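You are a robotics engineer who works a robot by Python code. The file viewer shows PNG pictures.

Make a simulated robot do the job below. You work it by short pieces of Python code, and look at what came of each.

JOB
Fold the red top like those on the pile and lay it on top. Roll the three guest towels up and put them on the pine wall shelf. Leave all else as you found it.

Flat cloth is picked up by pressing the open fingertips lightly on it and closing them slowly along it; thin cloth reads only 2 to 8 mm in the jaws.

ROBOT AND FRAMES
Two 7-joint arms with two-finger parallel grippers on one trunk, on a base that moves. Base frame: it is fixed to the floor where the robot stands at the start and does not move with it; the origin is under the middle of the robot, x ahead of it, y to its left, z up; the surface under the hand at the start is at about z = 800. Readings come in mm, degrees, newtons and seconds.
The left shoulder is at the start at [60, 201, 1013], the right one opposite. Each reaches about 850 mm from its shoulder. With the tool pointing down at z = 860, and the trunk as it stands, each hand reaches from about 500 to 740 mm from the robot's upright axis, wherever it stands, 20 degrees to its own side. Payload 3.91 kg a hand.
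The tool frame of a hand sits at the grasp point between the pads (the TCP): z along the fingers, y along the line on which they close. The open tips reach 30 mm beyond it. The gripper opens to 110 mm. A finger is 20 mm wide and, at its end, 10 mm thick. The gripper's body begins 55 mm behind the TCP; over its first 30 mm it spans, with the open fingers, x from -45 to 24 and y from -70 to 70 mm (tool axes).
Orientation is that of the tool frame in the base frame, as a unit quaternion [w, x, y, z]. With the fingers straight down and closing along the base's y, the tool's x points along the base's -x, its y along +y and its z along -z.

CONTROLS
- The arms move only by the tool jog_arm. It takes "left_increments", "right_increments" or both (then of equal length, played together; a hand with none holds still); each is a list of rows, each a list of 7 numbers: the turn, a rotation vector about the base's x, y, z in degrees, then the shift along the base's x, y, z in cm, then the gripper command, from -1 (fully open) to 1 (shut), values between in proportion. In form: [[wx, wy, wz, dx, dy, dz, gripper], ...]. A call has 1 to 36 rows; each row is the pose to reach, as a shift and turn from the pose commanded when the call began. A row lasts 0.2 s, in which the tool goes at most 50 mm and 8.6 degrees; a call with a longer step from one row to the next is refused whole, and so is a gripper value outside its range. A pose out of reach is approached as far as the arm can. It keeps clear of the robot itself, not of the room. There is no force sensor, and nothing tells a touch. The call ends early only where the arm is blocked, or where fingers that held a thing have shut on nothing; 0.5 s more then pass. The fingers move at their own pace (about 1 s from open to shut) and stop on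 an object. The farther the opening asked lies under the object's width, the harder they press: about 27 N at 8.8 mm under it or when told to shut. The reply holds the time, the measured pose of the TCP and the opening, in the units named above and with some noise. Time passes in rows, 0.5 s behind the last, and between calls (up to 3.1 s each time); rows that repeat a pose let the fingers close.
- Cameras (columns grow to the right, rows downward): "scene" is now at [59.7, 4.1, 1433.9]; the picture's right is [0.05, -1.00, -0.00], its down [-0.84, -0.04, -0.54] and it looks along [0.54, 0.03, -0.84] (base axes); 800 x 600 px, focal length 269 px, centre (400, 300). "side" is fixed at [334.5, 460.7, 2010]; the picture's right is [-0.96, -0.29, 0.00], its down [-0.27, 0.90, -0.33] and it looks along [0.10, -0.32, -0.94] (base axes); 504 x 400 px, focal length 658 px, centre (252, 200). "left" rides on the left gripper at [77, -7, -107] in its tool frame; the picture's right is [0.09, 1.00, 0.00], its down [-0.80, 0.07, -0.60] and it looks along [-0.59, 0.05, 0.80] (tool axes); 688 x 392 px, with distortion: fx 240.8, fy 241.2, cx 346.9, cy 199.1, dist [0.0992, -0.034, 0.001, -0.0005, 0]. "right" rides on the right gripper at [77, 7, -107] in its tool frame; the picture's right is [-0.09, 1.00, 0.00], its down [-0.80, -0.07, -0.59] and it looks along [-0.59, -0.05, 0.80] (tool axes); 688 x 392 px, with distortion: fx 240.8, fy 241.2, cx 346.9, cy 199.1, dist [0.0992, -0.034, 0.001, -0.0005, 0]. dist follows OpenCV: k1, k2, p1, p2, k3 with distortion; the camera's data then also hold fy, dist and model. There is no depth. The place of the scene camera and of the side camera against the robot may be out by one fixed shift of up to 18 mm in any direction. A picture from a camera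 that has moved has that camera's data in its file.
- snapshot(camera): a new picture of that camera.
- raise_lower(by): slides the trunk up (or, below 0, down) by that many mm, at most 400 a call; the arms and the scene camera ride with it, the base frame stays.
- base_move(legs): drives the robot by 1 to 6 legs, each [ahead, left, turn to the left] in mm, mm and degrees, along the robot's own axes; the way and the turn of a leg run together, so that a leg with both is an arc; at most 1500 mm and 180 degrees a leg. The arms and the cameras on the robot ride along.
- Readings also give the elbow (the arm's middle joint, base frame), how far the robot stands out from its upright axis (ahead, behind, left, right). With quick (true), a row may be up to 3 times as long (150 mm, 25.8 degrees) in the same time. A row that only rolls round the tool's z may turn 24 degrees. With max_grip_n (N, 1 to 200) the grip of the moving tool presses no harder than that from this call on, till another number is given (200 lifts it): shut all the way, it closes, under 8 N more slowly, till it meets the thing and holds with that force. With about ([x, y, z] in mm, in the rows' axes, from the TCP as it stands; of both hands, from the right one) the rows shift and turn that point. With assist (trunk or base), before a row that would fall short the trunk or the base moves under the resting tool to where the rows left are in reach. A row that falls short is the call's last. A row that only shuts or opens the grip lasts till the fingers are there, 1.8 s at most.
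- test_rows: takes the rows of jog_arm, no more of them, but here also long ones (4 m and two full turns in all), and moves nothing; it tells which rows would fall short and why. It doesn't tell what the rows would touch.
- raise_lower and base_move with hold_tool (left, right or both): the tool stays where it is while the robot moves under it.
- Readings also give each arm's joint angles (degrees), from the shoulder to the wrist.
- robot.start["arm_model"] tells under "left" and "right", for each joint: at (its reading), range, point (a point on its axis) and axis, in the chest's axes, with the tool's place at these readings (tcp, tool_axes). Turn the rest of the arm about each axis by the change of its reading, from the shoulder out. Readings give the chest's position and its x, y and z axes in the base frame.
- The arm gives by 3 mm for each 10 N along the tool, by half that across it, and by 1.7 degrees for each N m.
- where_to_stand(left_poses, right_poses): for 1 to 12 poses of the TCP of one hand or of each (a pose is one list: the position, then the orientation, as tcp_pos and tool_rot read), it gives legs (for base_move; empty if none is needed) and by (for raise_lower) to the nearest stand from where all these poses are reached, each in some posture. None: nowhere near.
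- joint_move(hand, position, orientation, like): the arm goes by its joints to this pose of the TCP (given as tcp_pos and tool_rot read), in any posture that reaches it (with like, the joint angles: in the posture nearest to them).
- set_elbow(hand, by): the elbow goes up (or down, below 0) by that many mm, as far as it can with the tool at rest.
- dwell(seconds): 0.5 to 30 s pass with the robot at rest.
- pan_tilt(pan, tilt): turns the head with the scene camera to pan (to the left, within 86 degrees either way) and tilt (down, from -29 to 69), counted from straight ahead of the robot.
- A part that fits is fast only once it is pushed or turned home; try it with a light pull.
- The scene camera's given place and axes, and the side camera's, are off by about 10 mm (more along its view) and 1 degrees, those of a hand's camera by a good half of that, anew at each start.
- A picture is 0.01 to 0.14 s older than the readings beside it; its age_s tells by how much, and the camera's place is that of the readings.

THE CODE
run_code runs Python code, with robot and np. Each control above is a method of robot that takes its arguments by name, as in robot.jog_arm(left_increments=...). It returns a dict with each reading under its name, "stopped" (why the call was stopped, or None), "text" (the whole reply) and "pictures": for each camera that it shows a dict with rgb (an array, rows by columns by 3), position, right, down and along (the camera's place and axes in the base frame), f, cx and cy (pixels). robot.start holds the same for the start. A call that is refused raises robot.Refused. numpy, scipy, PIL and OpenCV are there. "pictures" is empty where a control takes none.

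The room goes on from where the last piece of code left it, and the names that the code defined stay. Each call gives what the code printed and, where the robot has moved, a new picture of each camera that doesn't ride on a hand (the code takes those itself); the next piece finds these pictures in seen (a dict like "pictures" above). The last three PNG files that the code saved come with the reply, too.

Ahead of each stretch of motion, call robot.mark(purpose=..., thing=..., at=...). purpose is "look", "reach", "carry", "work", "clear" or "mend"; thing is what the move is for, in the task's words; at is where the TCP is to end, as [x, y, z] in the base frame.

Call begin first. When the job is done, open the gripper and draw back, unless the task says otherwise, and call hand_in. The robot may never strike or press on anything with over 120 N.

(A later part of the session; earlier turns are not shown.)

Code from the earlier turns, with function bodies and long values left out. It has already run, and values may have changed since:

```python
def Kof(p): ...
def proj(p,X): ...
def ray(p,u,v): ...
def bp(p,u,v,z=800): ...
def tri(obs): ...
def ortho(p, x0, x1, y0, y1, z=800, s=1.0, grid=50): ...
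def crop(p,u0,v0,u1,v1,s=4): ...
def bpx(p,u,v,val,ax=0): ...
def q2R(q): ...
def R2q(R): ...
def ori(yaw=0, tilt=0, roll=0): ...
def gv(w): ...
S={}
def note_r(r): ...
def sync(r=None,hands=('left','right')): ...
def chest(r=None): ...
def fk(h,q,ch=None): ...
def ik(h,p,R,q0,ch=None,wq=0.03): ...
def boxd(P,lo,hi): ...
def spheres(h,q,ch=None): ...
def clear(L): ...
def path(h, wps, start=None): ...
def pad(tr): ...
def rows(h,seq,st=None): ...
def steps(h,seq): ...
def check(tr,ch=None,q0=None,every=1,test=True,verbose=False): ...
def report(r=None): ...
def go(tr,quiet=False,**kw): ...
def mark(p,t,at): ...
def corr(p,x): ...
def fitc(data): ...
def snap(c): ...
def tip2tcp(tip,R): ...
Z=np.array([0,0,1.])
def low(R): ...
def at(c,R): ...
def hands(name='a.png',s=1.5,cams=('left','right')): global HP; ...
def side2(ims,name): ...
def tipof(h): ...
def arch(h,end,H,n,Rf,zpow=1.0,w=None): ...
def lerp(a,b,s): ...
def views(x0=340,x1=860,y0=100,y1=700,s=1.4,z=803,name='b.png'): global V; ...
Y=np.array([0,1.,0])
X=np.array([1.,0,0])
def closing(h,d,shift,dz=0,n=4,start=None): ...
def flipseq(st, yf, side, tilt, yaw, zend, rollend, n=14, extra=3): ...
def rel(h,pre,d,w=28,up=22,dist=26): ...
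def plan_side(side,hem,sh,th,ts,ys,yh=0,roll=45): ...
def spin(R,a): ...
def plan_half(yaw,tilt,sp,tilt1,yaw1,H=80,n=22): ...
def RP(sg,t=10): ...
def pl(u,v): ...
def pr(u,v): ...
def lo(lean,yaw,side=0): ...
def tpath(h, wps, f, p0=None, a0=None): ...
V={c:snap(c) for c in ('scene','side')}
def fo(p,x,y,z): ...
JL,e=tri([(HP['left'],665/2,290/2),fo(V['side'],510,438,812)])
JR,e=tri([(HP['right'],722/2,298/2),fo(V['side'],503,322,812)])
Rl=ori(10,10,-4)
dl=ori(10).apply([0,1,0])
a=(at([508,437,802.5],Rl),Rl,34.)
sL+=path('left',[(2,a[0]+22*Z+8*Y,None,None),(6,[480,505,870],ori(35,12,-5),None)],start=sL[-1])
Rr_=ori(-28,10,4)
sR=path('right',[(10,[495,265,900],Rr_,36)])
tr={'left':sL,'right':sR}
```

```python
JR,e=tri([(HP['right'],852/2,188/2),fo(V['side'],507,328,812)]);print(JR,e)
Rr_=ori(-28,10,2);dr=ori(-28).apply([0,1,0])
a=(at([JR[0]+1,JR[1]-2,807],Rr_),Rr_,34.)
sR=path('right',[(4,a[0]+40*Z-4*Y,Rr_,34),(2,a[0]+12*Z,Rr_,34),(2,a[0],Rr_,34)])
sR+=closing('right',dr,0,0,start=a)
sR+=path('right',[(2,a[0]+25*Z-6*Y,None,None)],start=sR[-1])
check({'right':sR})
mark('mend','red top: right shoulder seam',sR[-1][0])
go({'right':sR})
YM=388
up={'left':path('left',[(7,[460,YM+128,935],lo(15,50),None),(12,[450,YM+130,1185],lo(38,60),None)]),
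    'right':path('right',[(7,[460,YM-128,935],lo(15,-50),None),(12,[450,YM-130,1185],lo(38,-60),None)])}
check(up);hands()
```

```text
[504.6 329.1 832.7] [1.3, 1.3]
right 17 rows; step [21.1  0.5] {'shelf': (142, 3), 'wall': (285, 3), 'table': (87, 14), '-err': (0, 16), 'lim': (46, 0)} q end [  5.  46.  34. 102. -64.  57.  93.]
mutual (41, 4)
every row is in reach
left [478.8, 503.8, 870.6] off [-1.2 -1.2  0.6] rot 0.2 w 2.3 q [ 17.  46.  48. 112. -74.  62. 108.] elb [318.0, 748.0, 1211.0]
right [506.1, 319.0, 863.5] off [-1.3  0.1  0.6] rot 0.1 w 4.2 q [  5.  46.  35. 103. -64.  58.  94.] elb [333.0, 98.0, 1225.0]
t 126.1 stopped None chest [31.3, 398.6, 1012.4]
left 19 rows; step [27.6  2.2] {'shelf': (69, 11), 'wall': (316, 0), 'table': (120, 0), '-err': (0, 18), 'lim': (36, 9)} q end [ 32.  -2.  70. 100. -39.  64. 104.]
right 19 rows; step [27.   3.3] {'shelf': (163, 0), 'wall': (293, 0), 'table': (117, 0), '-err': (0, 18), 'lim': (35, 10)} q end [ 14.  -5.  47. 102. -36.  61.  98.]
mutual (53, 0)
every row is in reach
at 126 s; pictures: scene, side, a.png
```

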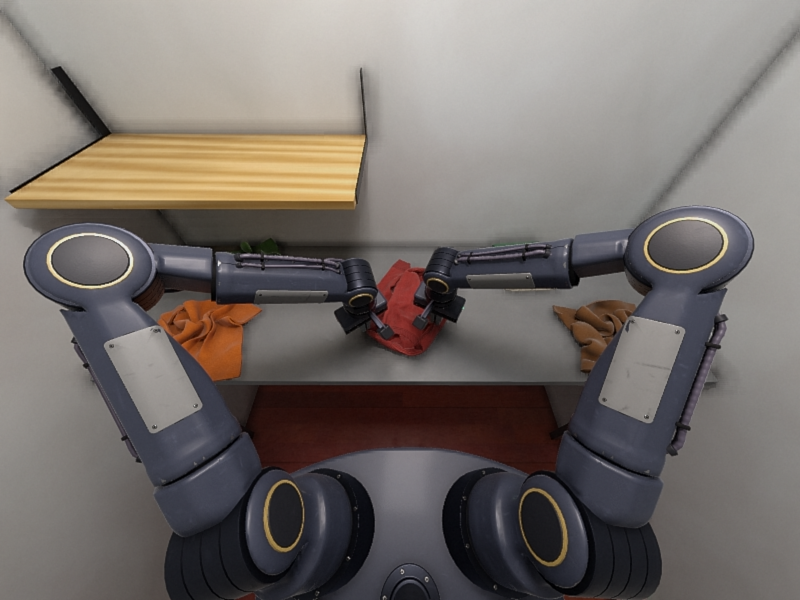

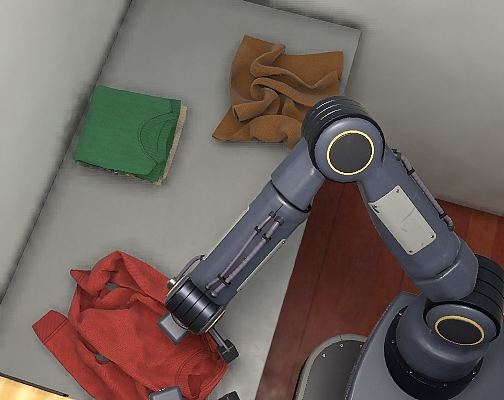

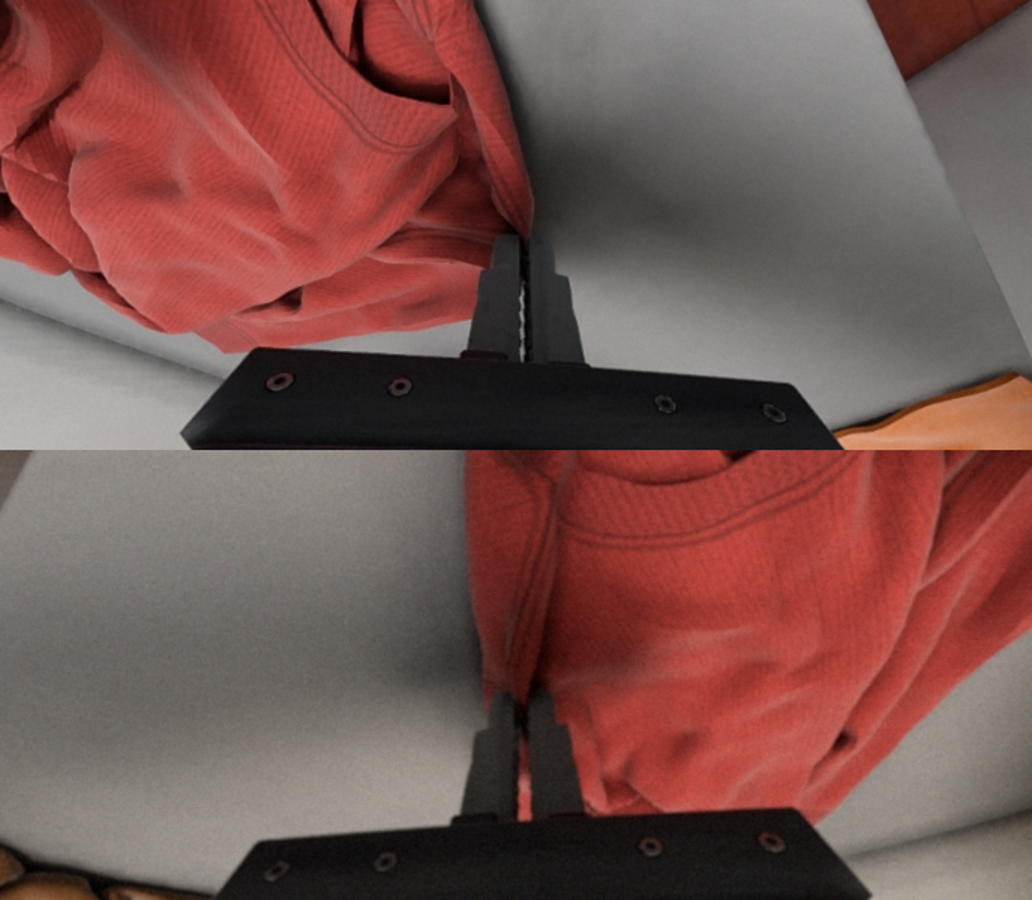

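```python
up={'left':path('left',[(7,[470,YM+115,950],lo(15,42),None)]),
    'right':path('right',[(7,[470,YM-110,950],lo(15,-42),None)])}
mark('mend','red top: spread by the shoulders',up['right'][-1][0])
go(up);hands()
V={c:snap(c) for c in ('scene','side')};crop(V['scene'],310,220,510,380,5).save('b.png')
```

```text
left [468.2, 502.5, 950.9] off [-1.8 -0.5  0.9] rot 0.2 w 2.3 q [ 20.  34.  57. 112. -63.  64. 108.] elb [266.0, 758.0, 1253.0]
right [469.3, 277.8, 950.2] off [-0.7 -0.2  0.2] rot 0.1 w 4.2 q [ 12.  26.  40. 113. -53.  54.  99.] elb [234.0, 65.0, 1289.0]
t 128.1 stopped None chest [30.8, 398.6, 1012.9]
at 129 s; pictures: scene, side, a.png, b.png
```

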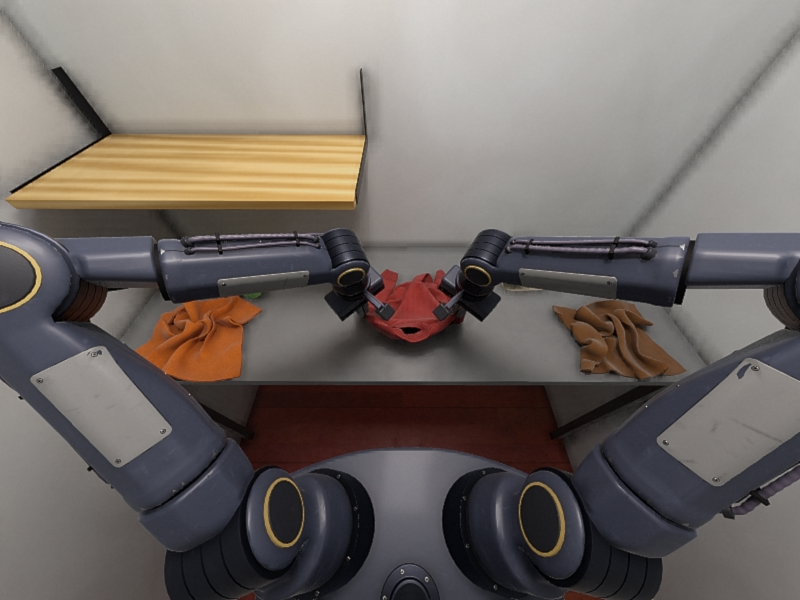

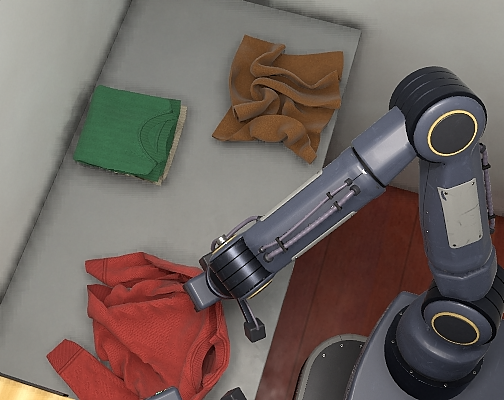

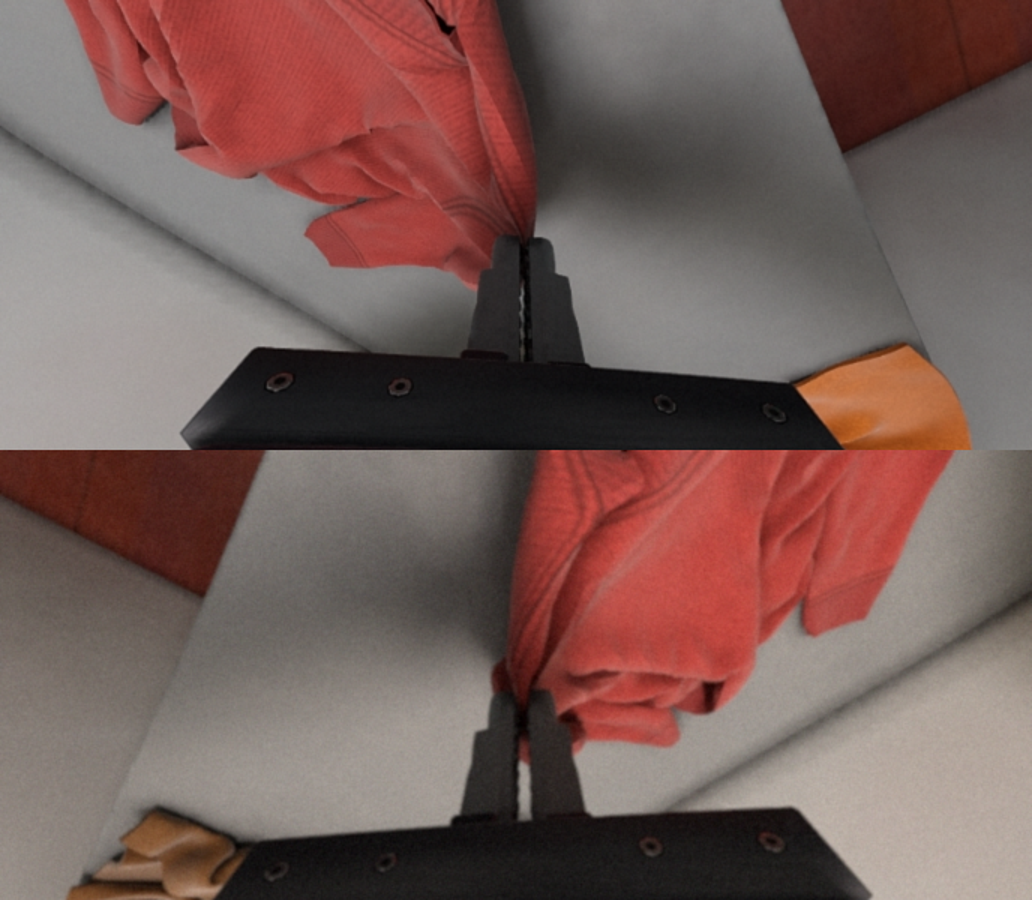

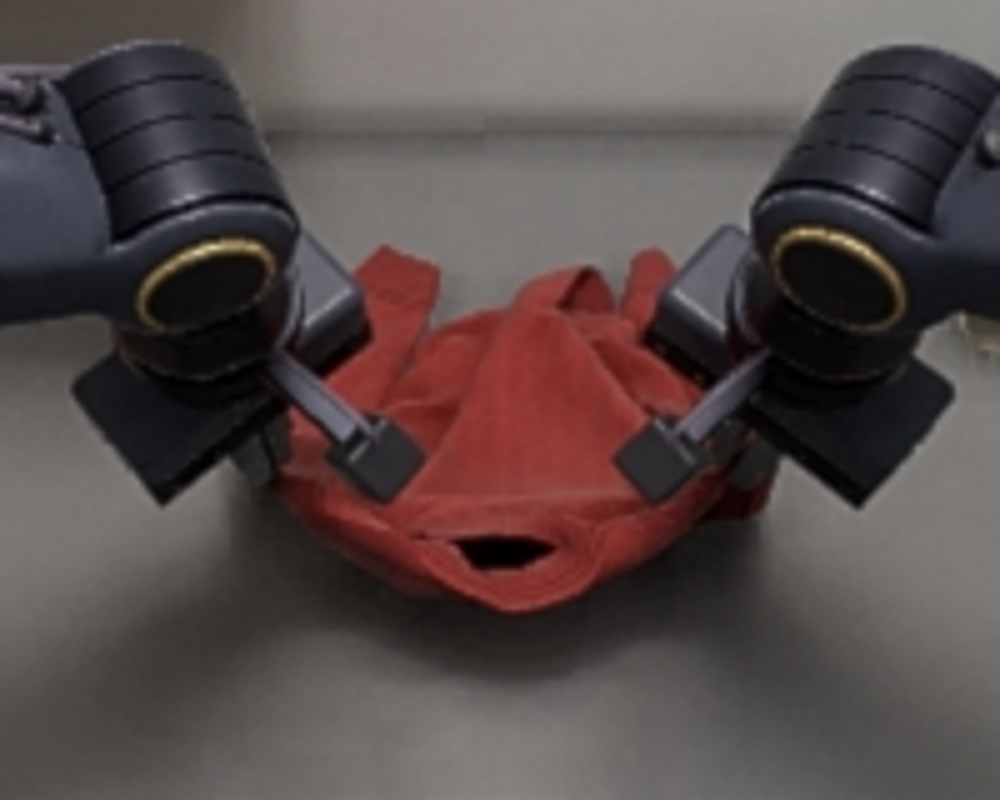

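```python
up={'left':path('left',[(13,[455,YM+126,1195],lo(40,60),None)]),
    'right':path('right',[(13,[455,YM-124,1195],lo(40,-60),None)])}
mark('mend','red top: hang by the shoulders',up['right'][-1][0])
go(up);hands()
V={c:snap(c) for c in ('scene','side')};crop(V['scene'],290,180,530,400,4).save('b.png')
```

```text
left [453.8, 512.8, 1195.8] off [-1.2 -1.2  0.8] rot 0.4 w 2.3 q [ 30.  -1.  70.  99. -42.  64. 105.] elb [82.0, 713.0, 1331.0]
right [453.9, 263.6, 1195.3] off [-1.1 -0.4  0.3] rot 0.3 w 4.2 q [ 13.  -5.  47. 100. -37.  61. 100.] elb [63.9, 88.0, 1331.0]
t 131.9 stopped None chest [30.1, 398.5, 1012.4]
at 133 s; pictures: scene, side, a.png, b.png
```

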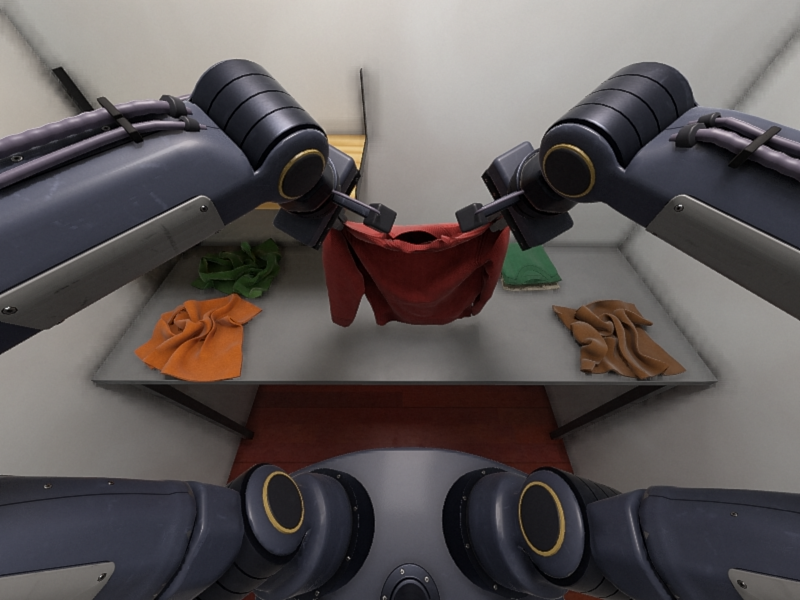

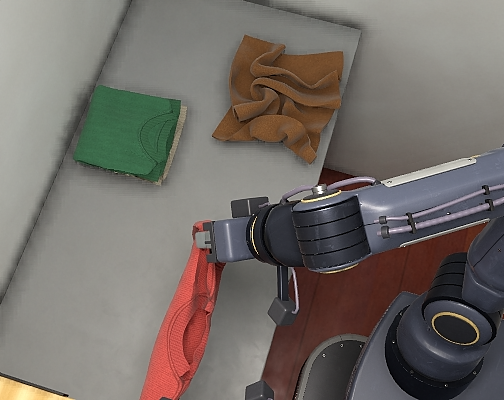

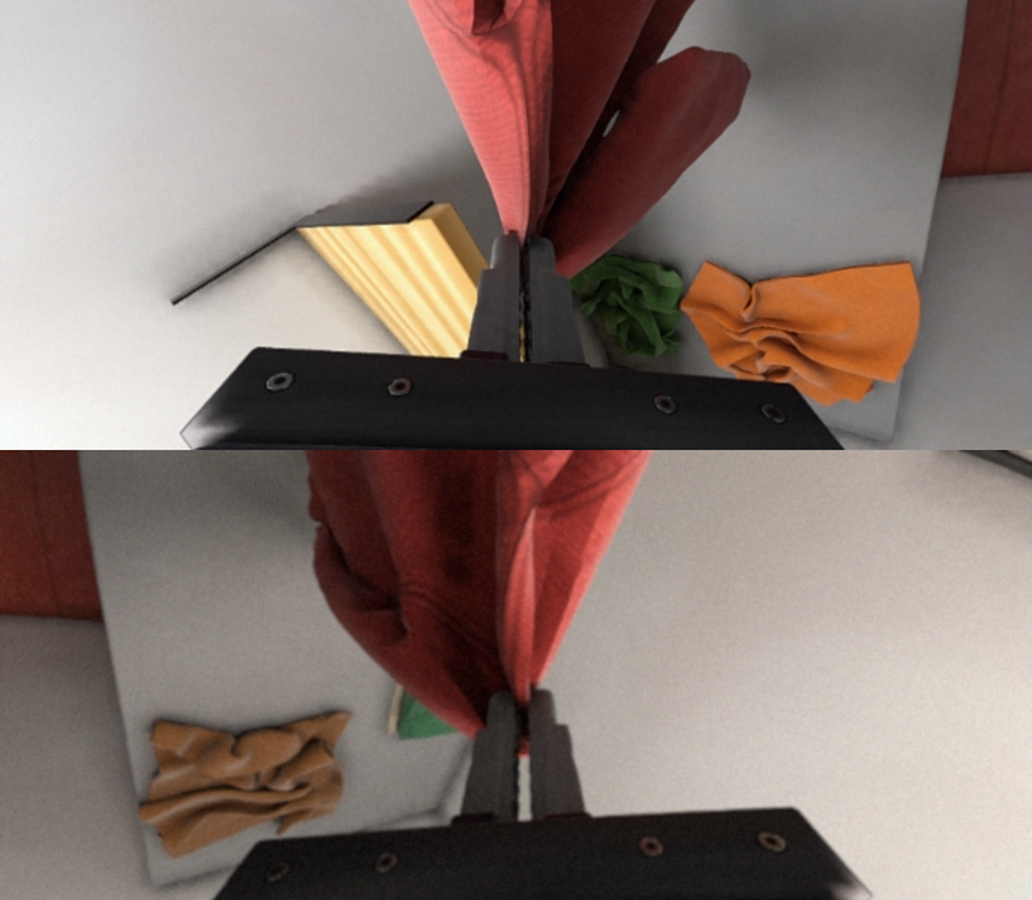

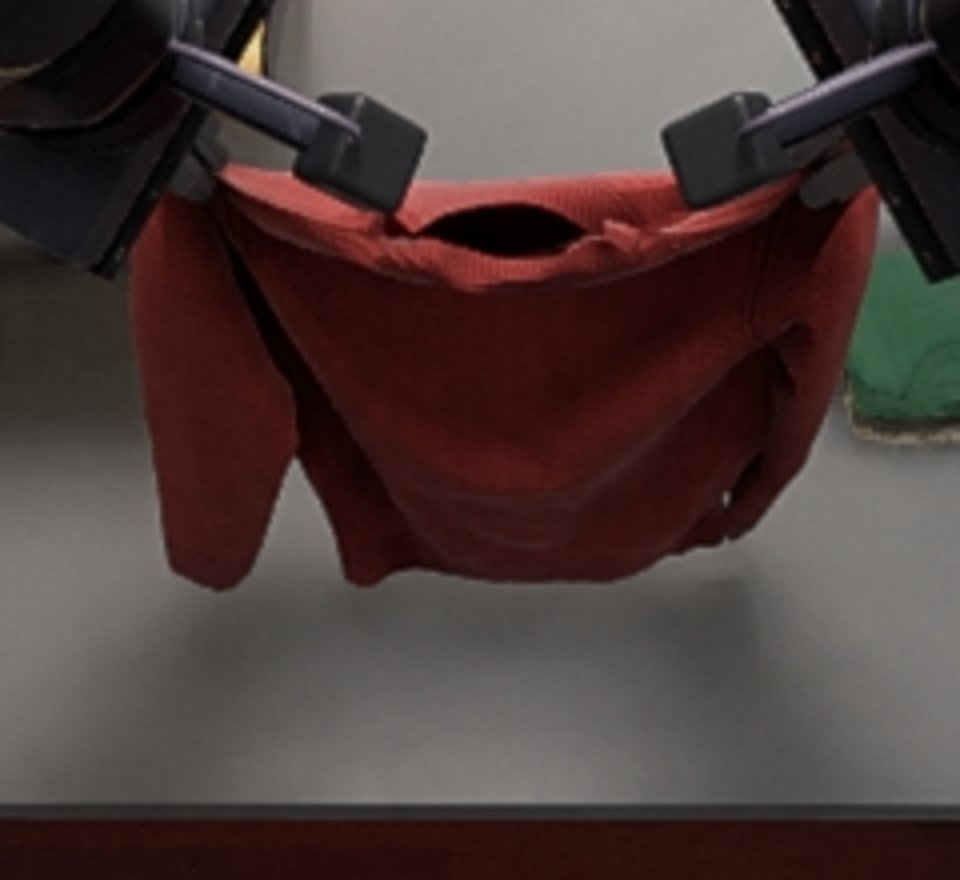

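```python
tr={}
for h,sg in (('left',1),('right',-1)):
    y=YM+4+sg*129
    tr[h]=tpath(h,[(5,[392,y,1165],(28,sg*65,0)),(3,[375,y,1125],(24,sg*68,0)),(4,[440,y,1080],(38,sg*70,0)),(6,[570,y,960],(52,sg*72,-sg*10)),(6,[690,y,858],(38,sg*75,-sg*28)),(6,[750,y,814],(20,sg*78,-sg*38))],lo,a0=(40,sg*60,0))
check(tr);
```

```text
left 30 rows; step [31.8  4.8] {'shelf': (51, 16), 'wall': (61, 29), 'table': (35, 29), '-err': (0, 29), 'lim': (0, 16)} q end [ 30.  84.  76.  51. -66.  58.  98.]
right 30 rows; step [31.8  4.8] {'shelf': (195, 18), 'wall': (61, 29), 'table': (35, 29), '-err': (0, 29), 'lim': (0, 16)} q end [ 32.  83.  75.  52. -64.  58.  96.]
mutual (56, 11)
every row is in reach
at 135 s; pictures: scene, side
```

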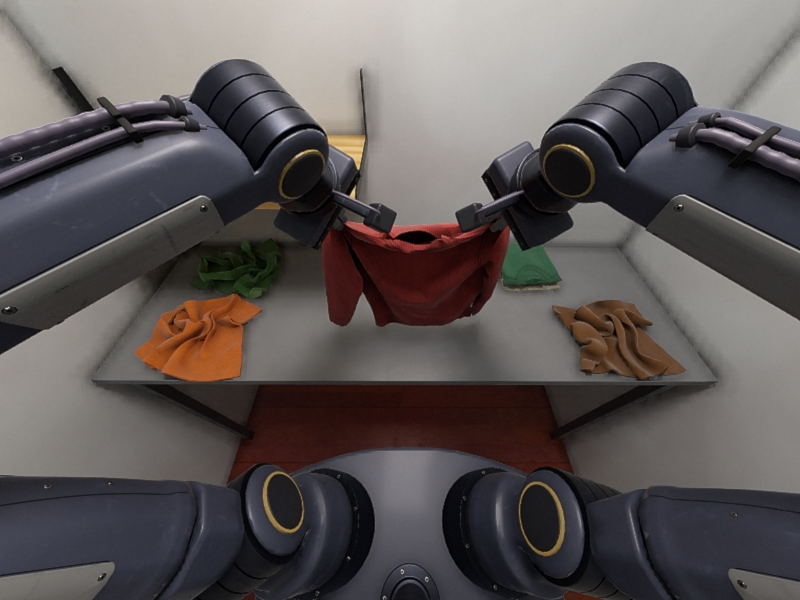

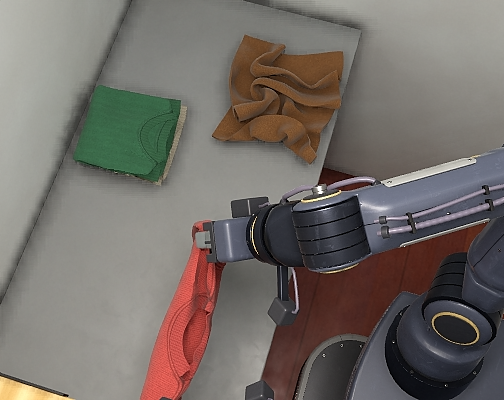

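```python
tr={}
for h,sg in (('left',1),('right',-1)):
    y=YM+4+sg*129
    tr[h]=tpath(h,[(5,[392,y,1165],(28,sg*58,0)),(3,[375,y,1125],(24,sg*55,0)),(4,[440,y,1080],(36,sg*50,-sg*3)),(6,[570,y,960],(48,sg*45,-sg*15)),(6,[690,y,858],(36,sg*60,-sg*30)),(6,[750,y,814],(20,sg*78,-sg*38))],lo,a0=(40,sg*60,0))
check(tr)
mark('mend','red top: lay face down',tr['right'][-1][0])
go(tr);hands();views(y0=130,y1=650,s=1.6,z=805)
```

```text
left 30 rows; step [31.8  6. ] {'shelf': (43, 16), 'wall': (61, 29), 'table': (35, 29), '-err': (0, 29), 'lim': (21, 19)} q end [ 28.  80.  66.  51. -54.  54.  95.]
right 30 rows; step [31.8  6. ] {'shelf': (205, 15), 'wall': (61, 29), 'table': (35, 29), '-err': (0, 29), 'lim': (15, 19)} q end [ 29.  78.  62.  52. -50.  53.  92.]
mutual (63, 0)
every row is in reach
left [739.2, 537.6, 837.1] off [-0.5 -0.8  0.9] rot 0.1 w 2.3 q [ 28.  78.  62.  53. -51.  52.  94.] elb [378.0, 772.0, 1026.0]
right [739.3, 244.8, 836.7] off [-0.4 -0.8  0.5] rot 0.2 w 4.2 q [ 29.  75.  57.  53. -43.  51.  90.] elb [377.0, 21.0, 1042.0]
t 142.1 stopped None chest [32.2, 398.5, 1012.2]
at 142 s; pictures: scene, side, a.png, b.png
```

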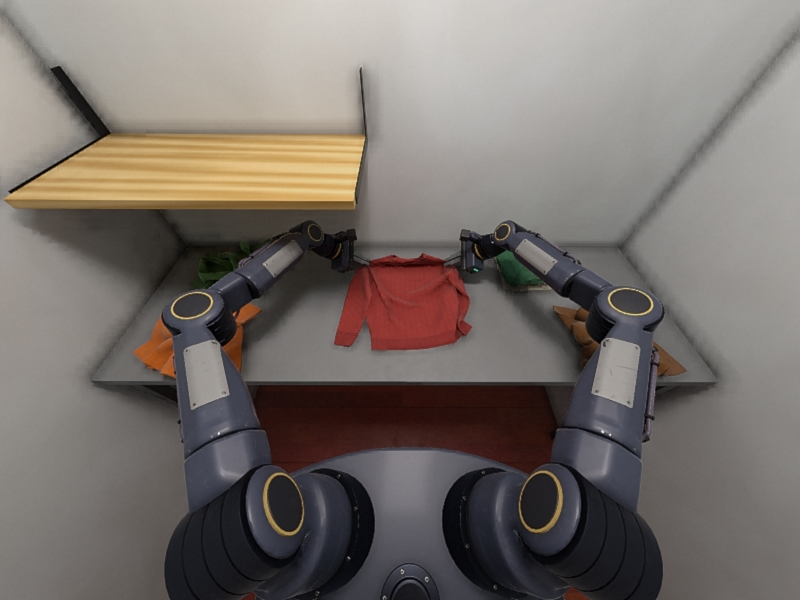

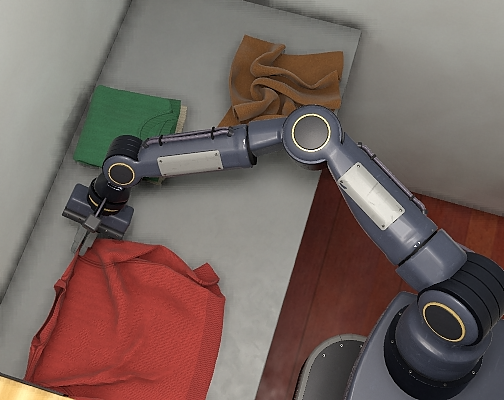

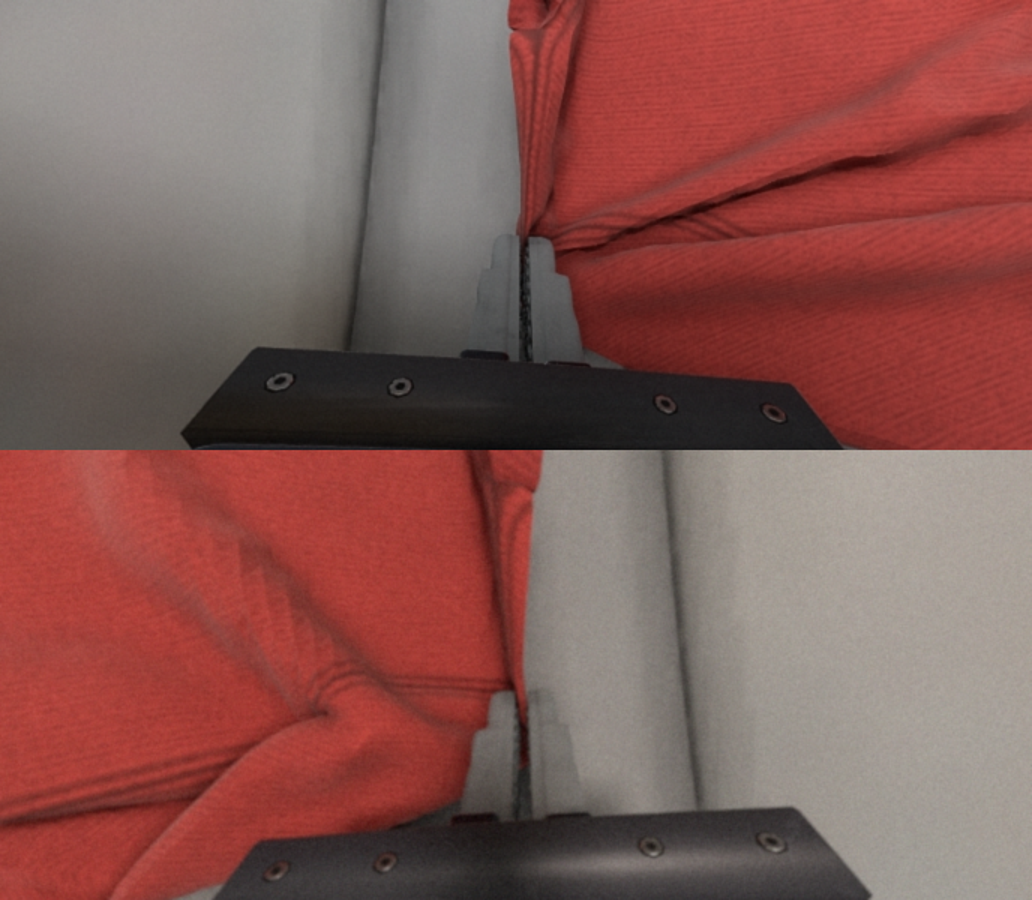

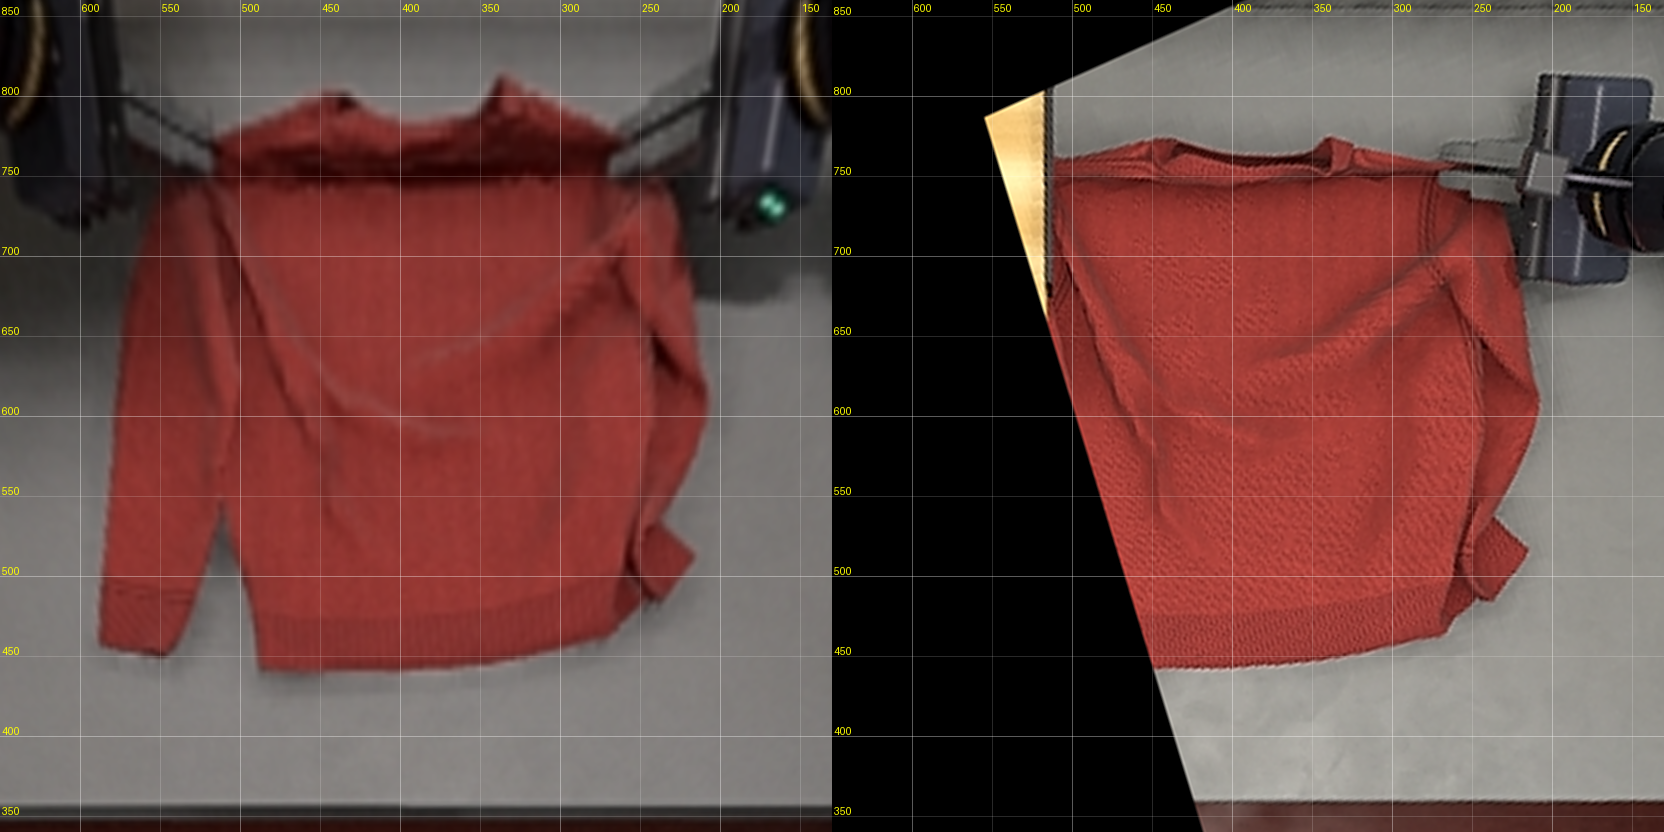

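```python
tr={}
for h,sg in (('left',1),('right',-1)):
    p,R,_=S[h];R2=lo(8,sg*82,-sg*40);t0=tipof(h)
    p1=tip2tcp(t0-2*Z,R2)
    s=path(h,[(2,p1,R2,None)])+[(p1,R2,22.),(p1,R2,22.)]
    s+=path(h,[(3,p1+30*X+1*Z,R2,22),(3,p1+28*X+sg*20*Y+40*Z,lo(20,sg*78,-sg*38),22)],start=s[-1])
    tr[h]=s
check(tr)
mark('mend','red top: let go of the shoulders',tr['right'][-1][0])
go(tr);hands();views(y0=130,y1=650,s=1.6,z=805)
```

```text
left 10 rows; step [21.   6.5] {'shelf': (49, 9), 'wall': (14, 7), 'table': (39, 0), '-err': (-8, 6), 'lim': (0, 5)} q end [ 21.  79.  64.  35. -48.  63.  87.]
right 10 rows; step [21.   6.5] {'shelf': (271, 9), 'wall': (14, 7), 'table': (39, 0), '-err': (-7, 6), 'lim': (0, 5)} q end [ 22.  76.  58.  35. -41.  62.  84.]
mutual (255, 0)
left hand would fall short: row 6, 7 (row 6: joint 4 at its end (1 is at the shoulder); short by 7.0 mm and 0.0 degrees; another posture of the arm reaches the last pose; with assist the robot looks for a place from which the rows are in reach)
right hand would fall short: row 6, 7 (row 6: joint 4 at its end (1 is at the shoulder); short by 7.0 mm and 0.0 degrees; another posture of the arm reaches the last pose; with assist the robot looks for a place from which the rows are in reach)
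left [766.1, 539.4, 835.8] off [ -7.7 -20.7 -39. ] rot 12.7 w 22.0 q [  7.  89.  64.   3. -43.  83.  77.] elb [423.0, 644.0, 1004.0]
right [766.0, 242.7, 835.5] off [ -7.8  18.8 -39.3] rot 12.9 w 22.0 q [  9.  88.  58.   3. -37.  84.  76.] elb [424.0, 144.0, 1005.0]
t 144.3 stopped None chest [32.4, 398.6, 1012.3]
at 144 s; pictures: scene, side, a.png, b.png
```

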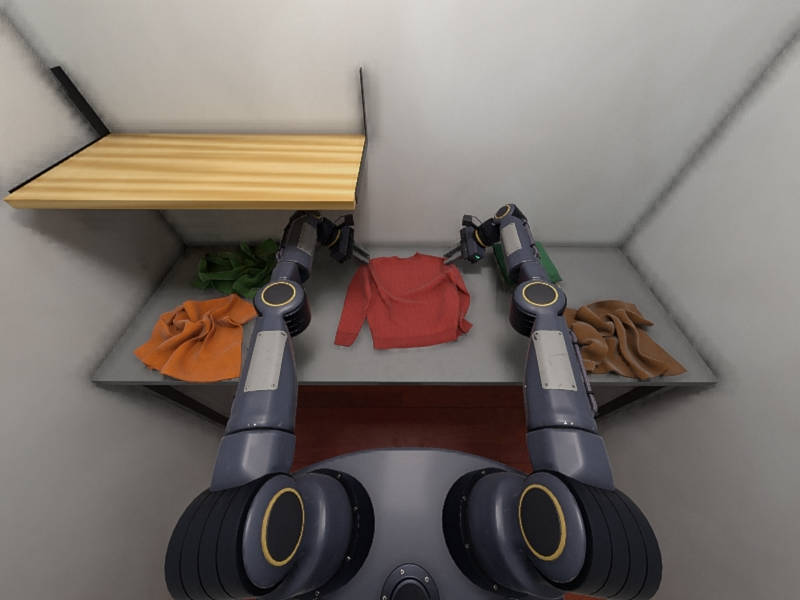

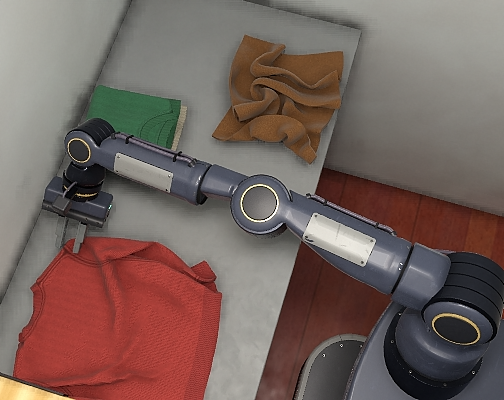

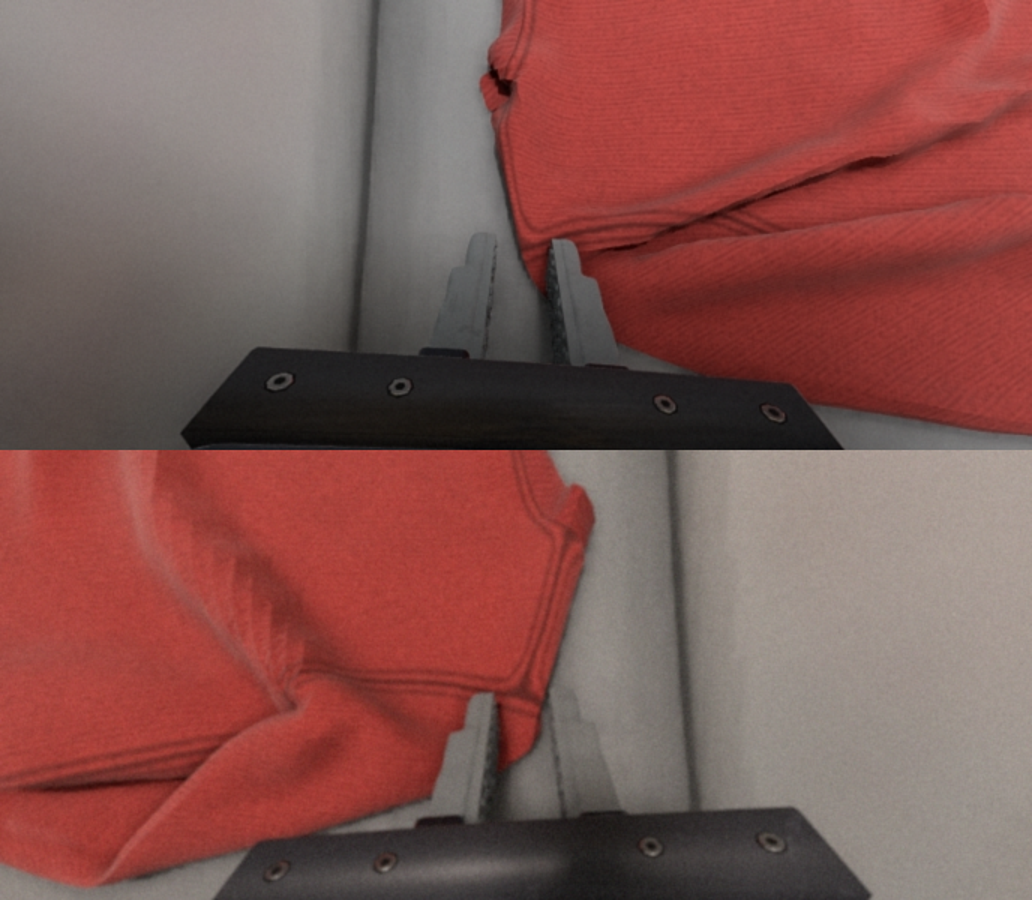

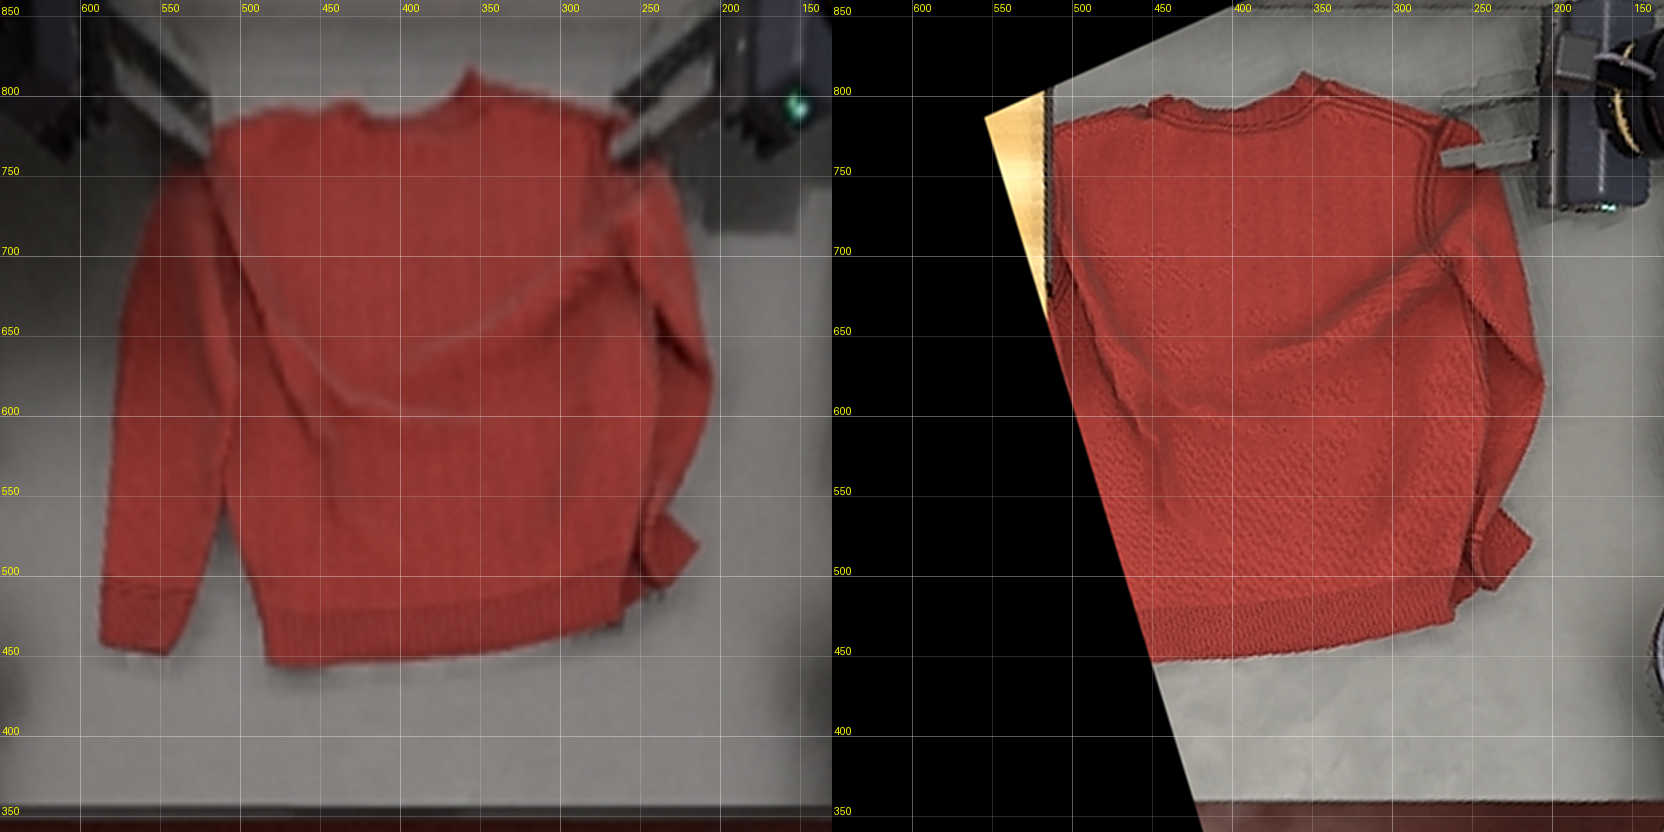

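```python
sync();S['left']=(S['left'][0],S['left'][1],22.);S['right']=(S['right'][0],S['right'][1],22.)
def go(tr,quiet=False,force=False,**kw):
    tr=pad(tr);n=len(next(iter(tr.values())))
    for h in tr:
        a,b=steps(h,tr[h])
        if not kw.get('quick') and (a>50 or b>8.6): raise RuntimeError(f'step {h} {a} {b}')
    k=int(np.ceil(n/36));ed=np.linspace(0,n,k+1).round().astype(int)
    for a,b in zip(ed,ed[1:]):
        rw={h+'_increments':rows(h,tr[h][a:b]) for h in tr}
        tx=robot.test_rows(**rw)['text']
        if 'every row is in reach' not in tx and not force: print(tx[:600]);raise RuntimeError('not in reach; rows from %d not run'%a)
        r=note_r(robot.jog_arm(**rw,**kw))
        for h in tr: S[h]=tr[h][b-1]
        if r['stopped'] or max(np.linalg.norm(np.array(r[h+'_tcp_pos'])-S[h][0]) for h in tr)>15:
            print('STOPPED',r['text'][:1200]);report();raise RuntimeError('stopped')
    if not quiet: report()
    return r
tr={'left':path('left',[(4,[735,550,878],lo(22,72,-36),30),(15,[440,500,880],ori(0,25),40)]),
    'right':path('right',[(4,[735,235,878],lo(22,-72,36),30),(15,[450,255,880],ori(0,25),40)])}
check(tr);
```

```text
left 19 rows; step [29.4  6.1] {'shelf': (14, 10), 'wall': (28, 0), 'table': (55, 0), '-err': (0, 18), 'lim': (24, 0)} q end [ 20.  41.  54. 128. -92.  57.  93.]
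right 19 rows; step [27.5  6.1] {'shelf': (247, 15), 'wall': (28, 0), 'table': (55, 0), '-err': (0, 18), 'lim': (23, 18)} q end [ 26.  33.  49. 129. -90.  48.  86.]
mutual (103, 18)
every row is in reach
at 144 s; pictures: scene, side
```

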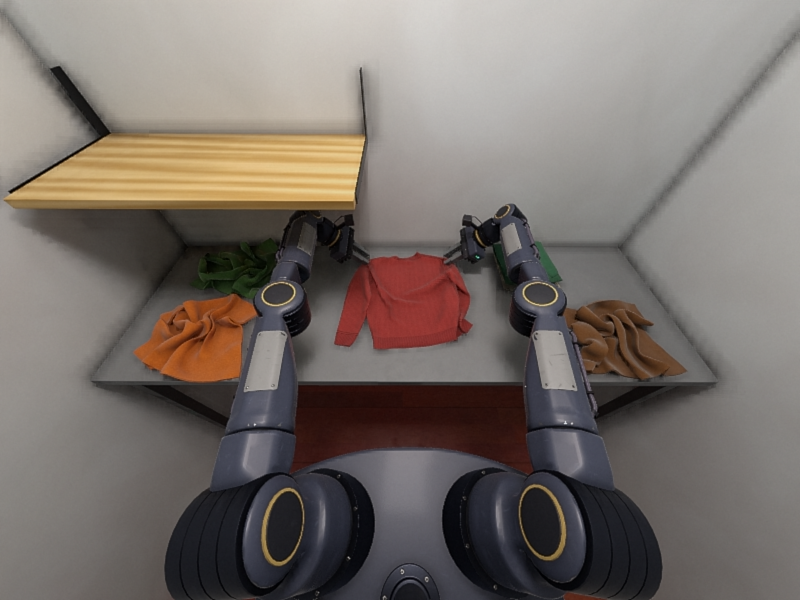

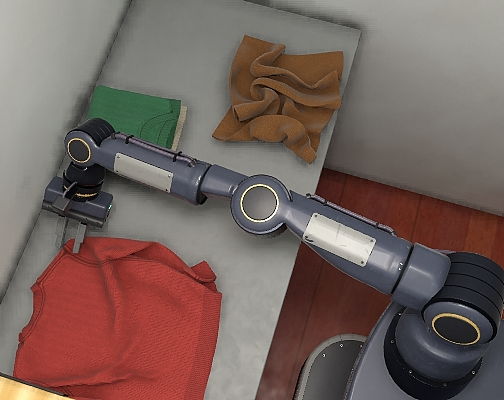

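```python
tr={'left':path('left',[(5,[715,550,868],lo(32,62,-32),30)]),
    'right':path('right',[(5,[715,235,868],lo(32,-62,32),30)])}
check(tr,test=False)
mark('mend','red top: hem corners',[450,255,880])
r=note_r(robot.jog_arm(**{h+'_increments':rows(h,tr[h]) for h in tr}))
for h in tr:S[h]=tr[h][-1]
report();sync()
tr={'left':path('left',[(6,[570,535,870],lo(38,30,-18),36),(7,[440,500,880],ori(0,25),40)]),
    'right':path('right',[(6,[570,245,870],lo(38,-30,18),36),(7,[450,255,880],ori(0,25),40)])}
check(tr);
```

```text
left 5 rows; step [12.3  6.7] {'shelf': (50, 4), 'wall': (34, 0), 'table': (47, 0), '-err': (0, 4), 'lim': (30, 0)} q end [ 32.  66.  56.  74. -63.  34.  98.]
right 5 rows; step [12.2  6.8] {'shelf': (259, 4), 'wall': (34, 0), 'table': (47, 0), '-err': (0, 4), 'lim': (30, 0)} q end [ 33.  63.  51.  75. -54.  31.  92.]
mutual (225, 4)
left [712.9, 550.7, 867.7] off [-2.1  0.7 -0.3] rot 0.3 w 28.5 q [ 33.  66.  56.  75. -65.  34.  99.] elb [345.0, 807.0, 1085.0]
right [713.4, 235.1, 868.1] off [-1.6  0.1  0.1] rot 0.3 w 28.5 q [ 33.  63.  52.  76. -57.  31.  94.] elb [343.0, -9.0, 1102.0]
t 146.0 stopped None chest [31.8, 398.5, 1011.9]
left 13 rows; step [26.  7.] {'shelf': (51, 0), 'wall': (131, 0), 'table': (63, 0), '-err': (0, 12), 'lim': (24, 12)} q end [ 15.  37.  47. 128. -89.  52.  93.]
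right 13 rows; step [26.7  7. ] {'shelf': (256, 10), 'wall': (131, 0), 'table': (63, 0), '-err': (0, 12), 'lim': (23, 12)} q end [ 18.  30.  39. 129. -87.  42.  86.]
mutual (103, 12)
every row is in reach
at 146 s; pictures: scene, side
```

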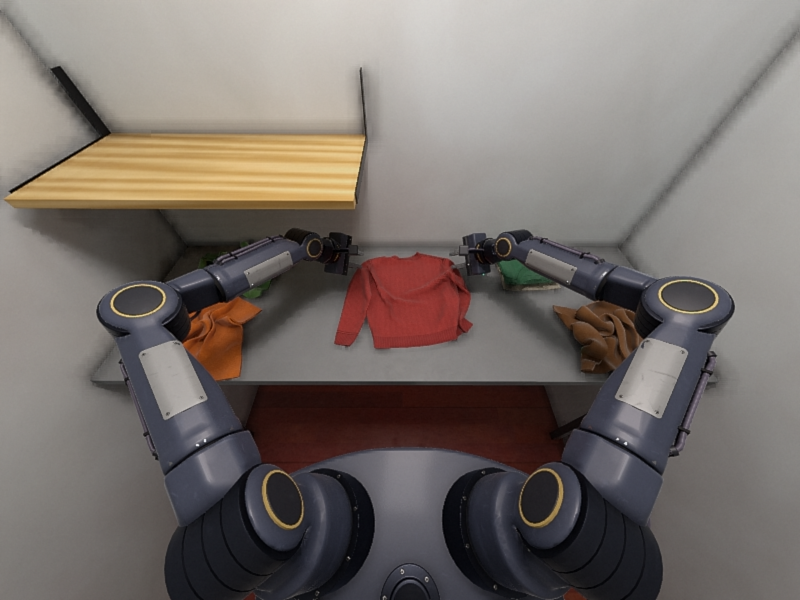

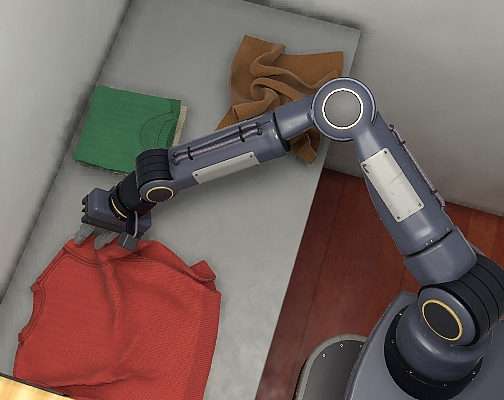

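```python
go(tr);hands(s=2.0)
```

```text
left [439.8, 498.8, 879.8] off [-0.2 -1.2 -0.2] rot 0.1 w 38.8 q [ 11.  35.  41. 128. -88.  48.  94.] elb [277.0, 730.0, 1262.0]
right [449.1, 256.4, 880.2] off [-0.9  1.4  0.2] rot 0.4 w 38.8 q [  9.  27.  28. 129. -84.  36.  85.] elb [241.0, 73.0, 1289.0]
t 149.7 stopped None chest [30.8, 398.5, 1013.1]
at 150 s; pictures: scene, side, a.png
```

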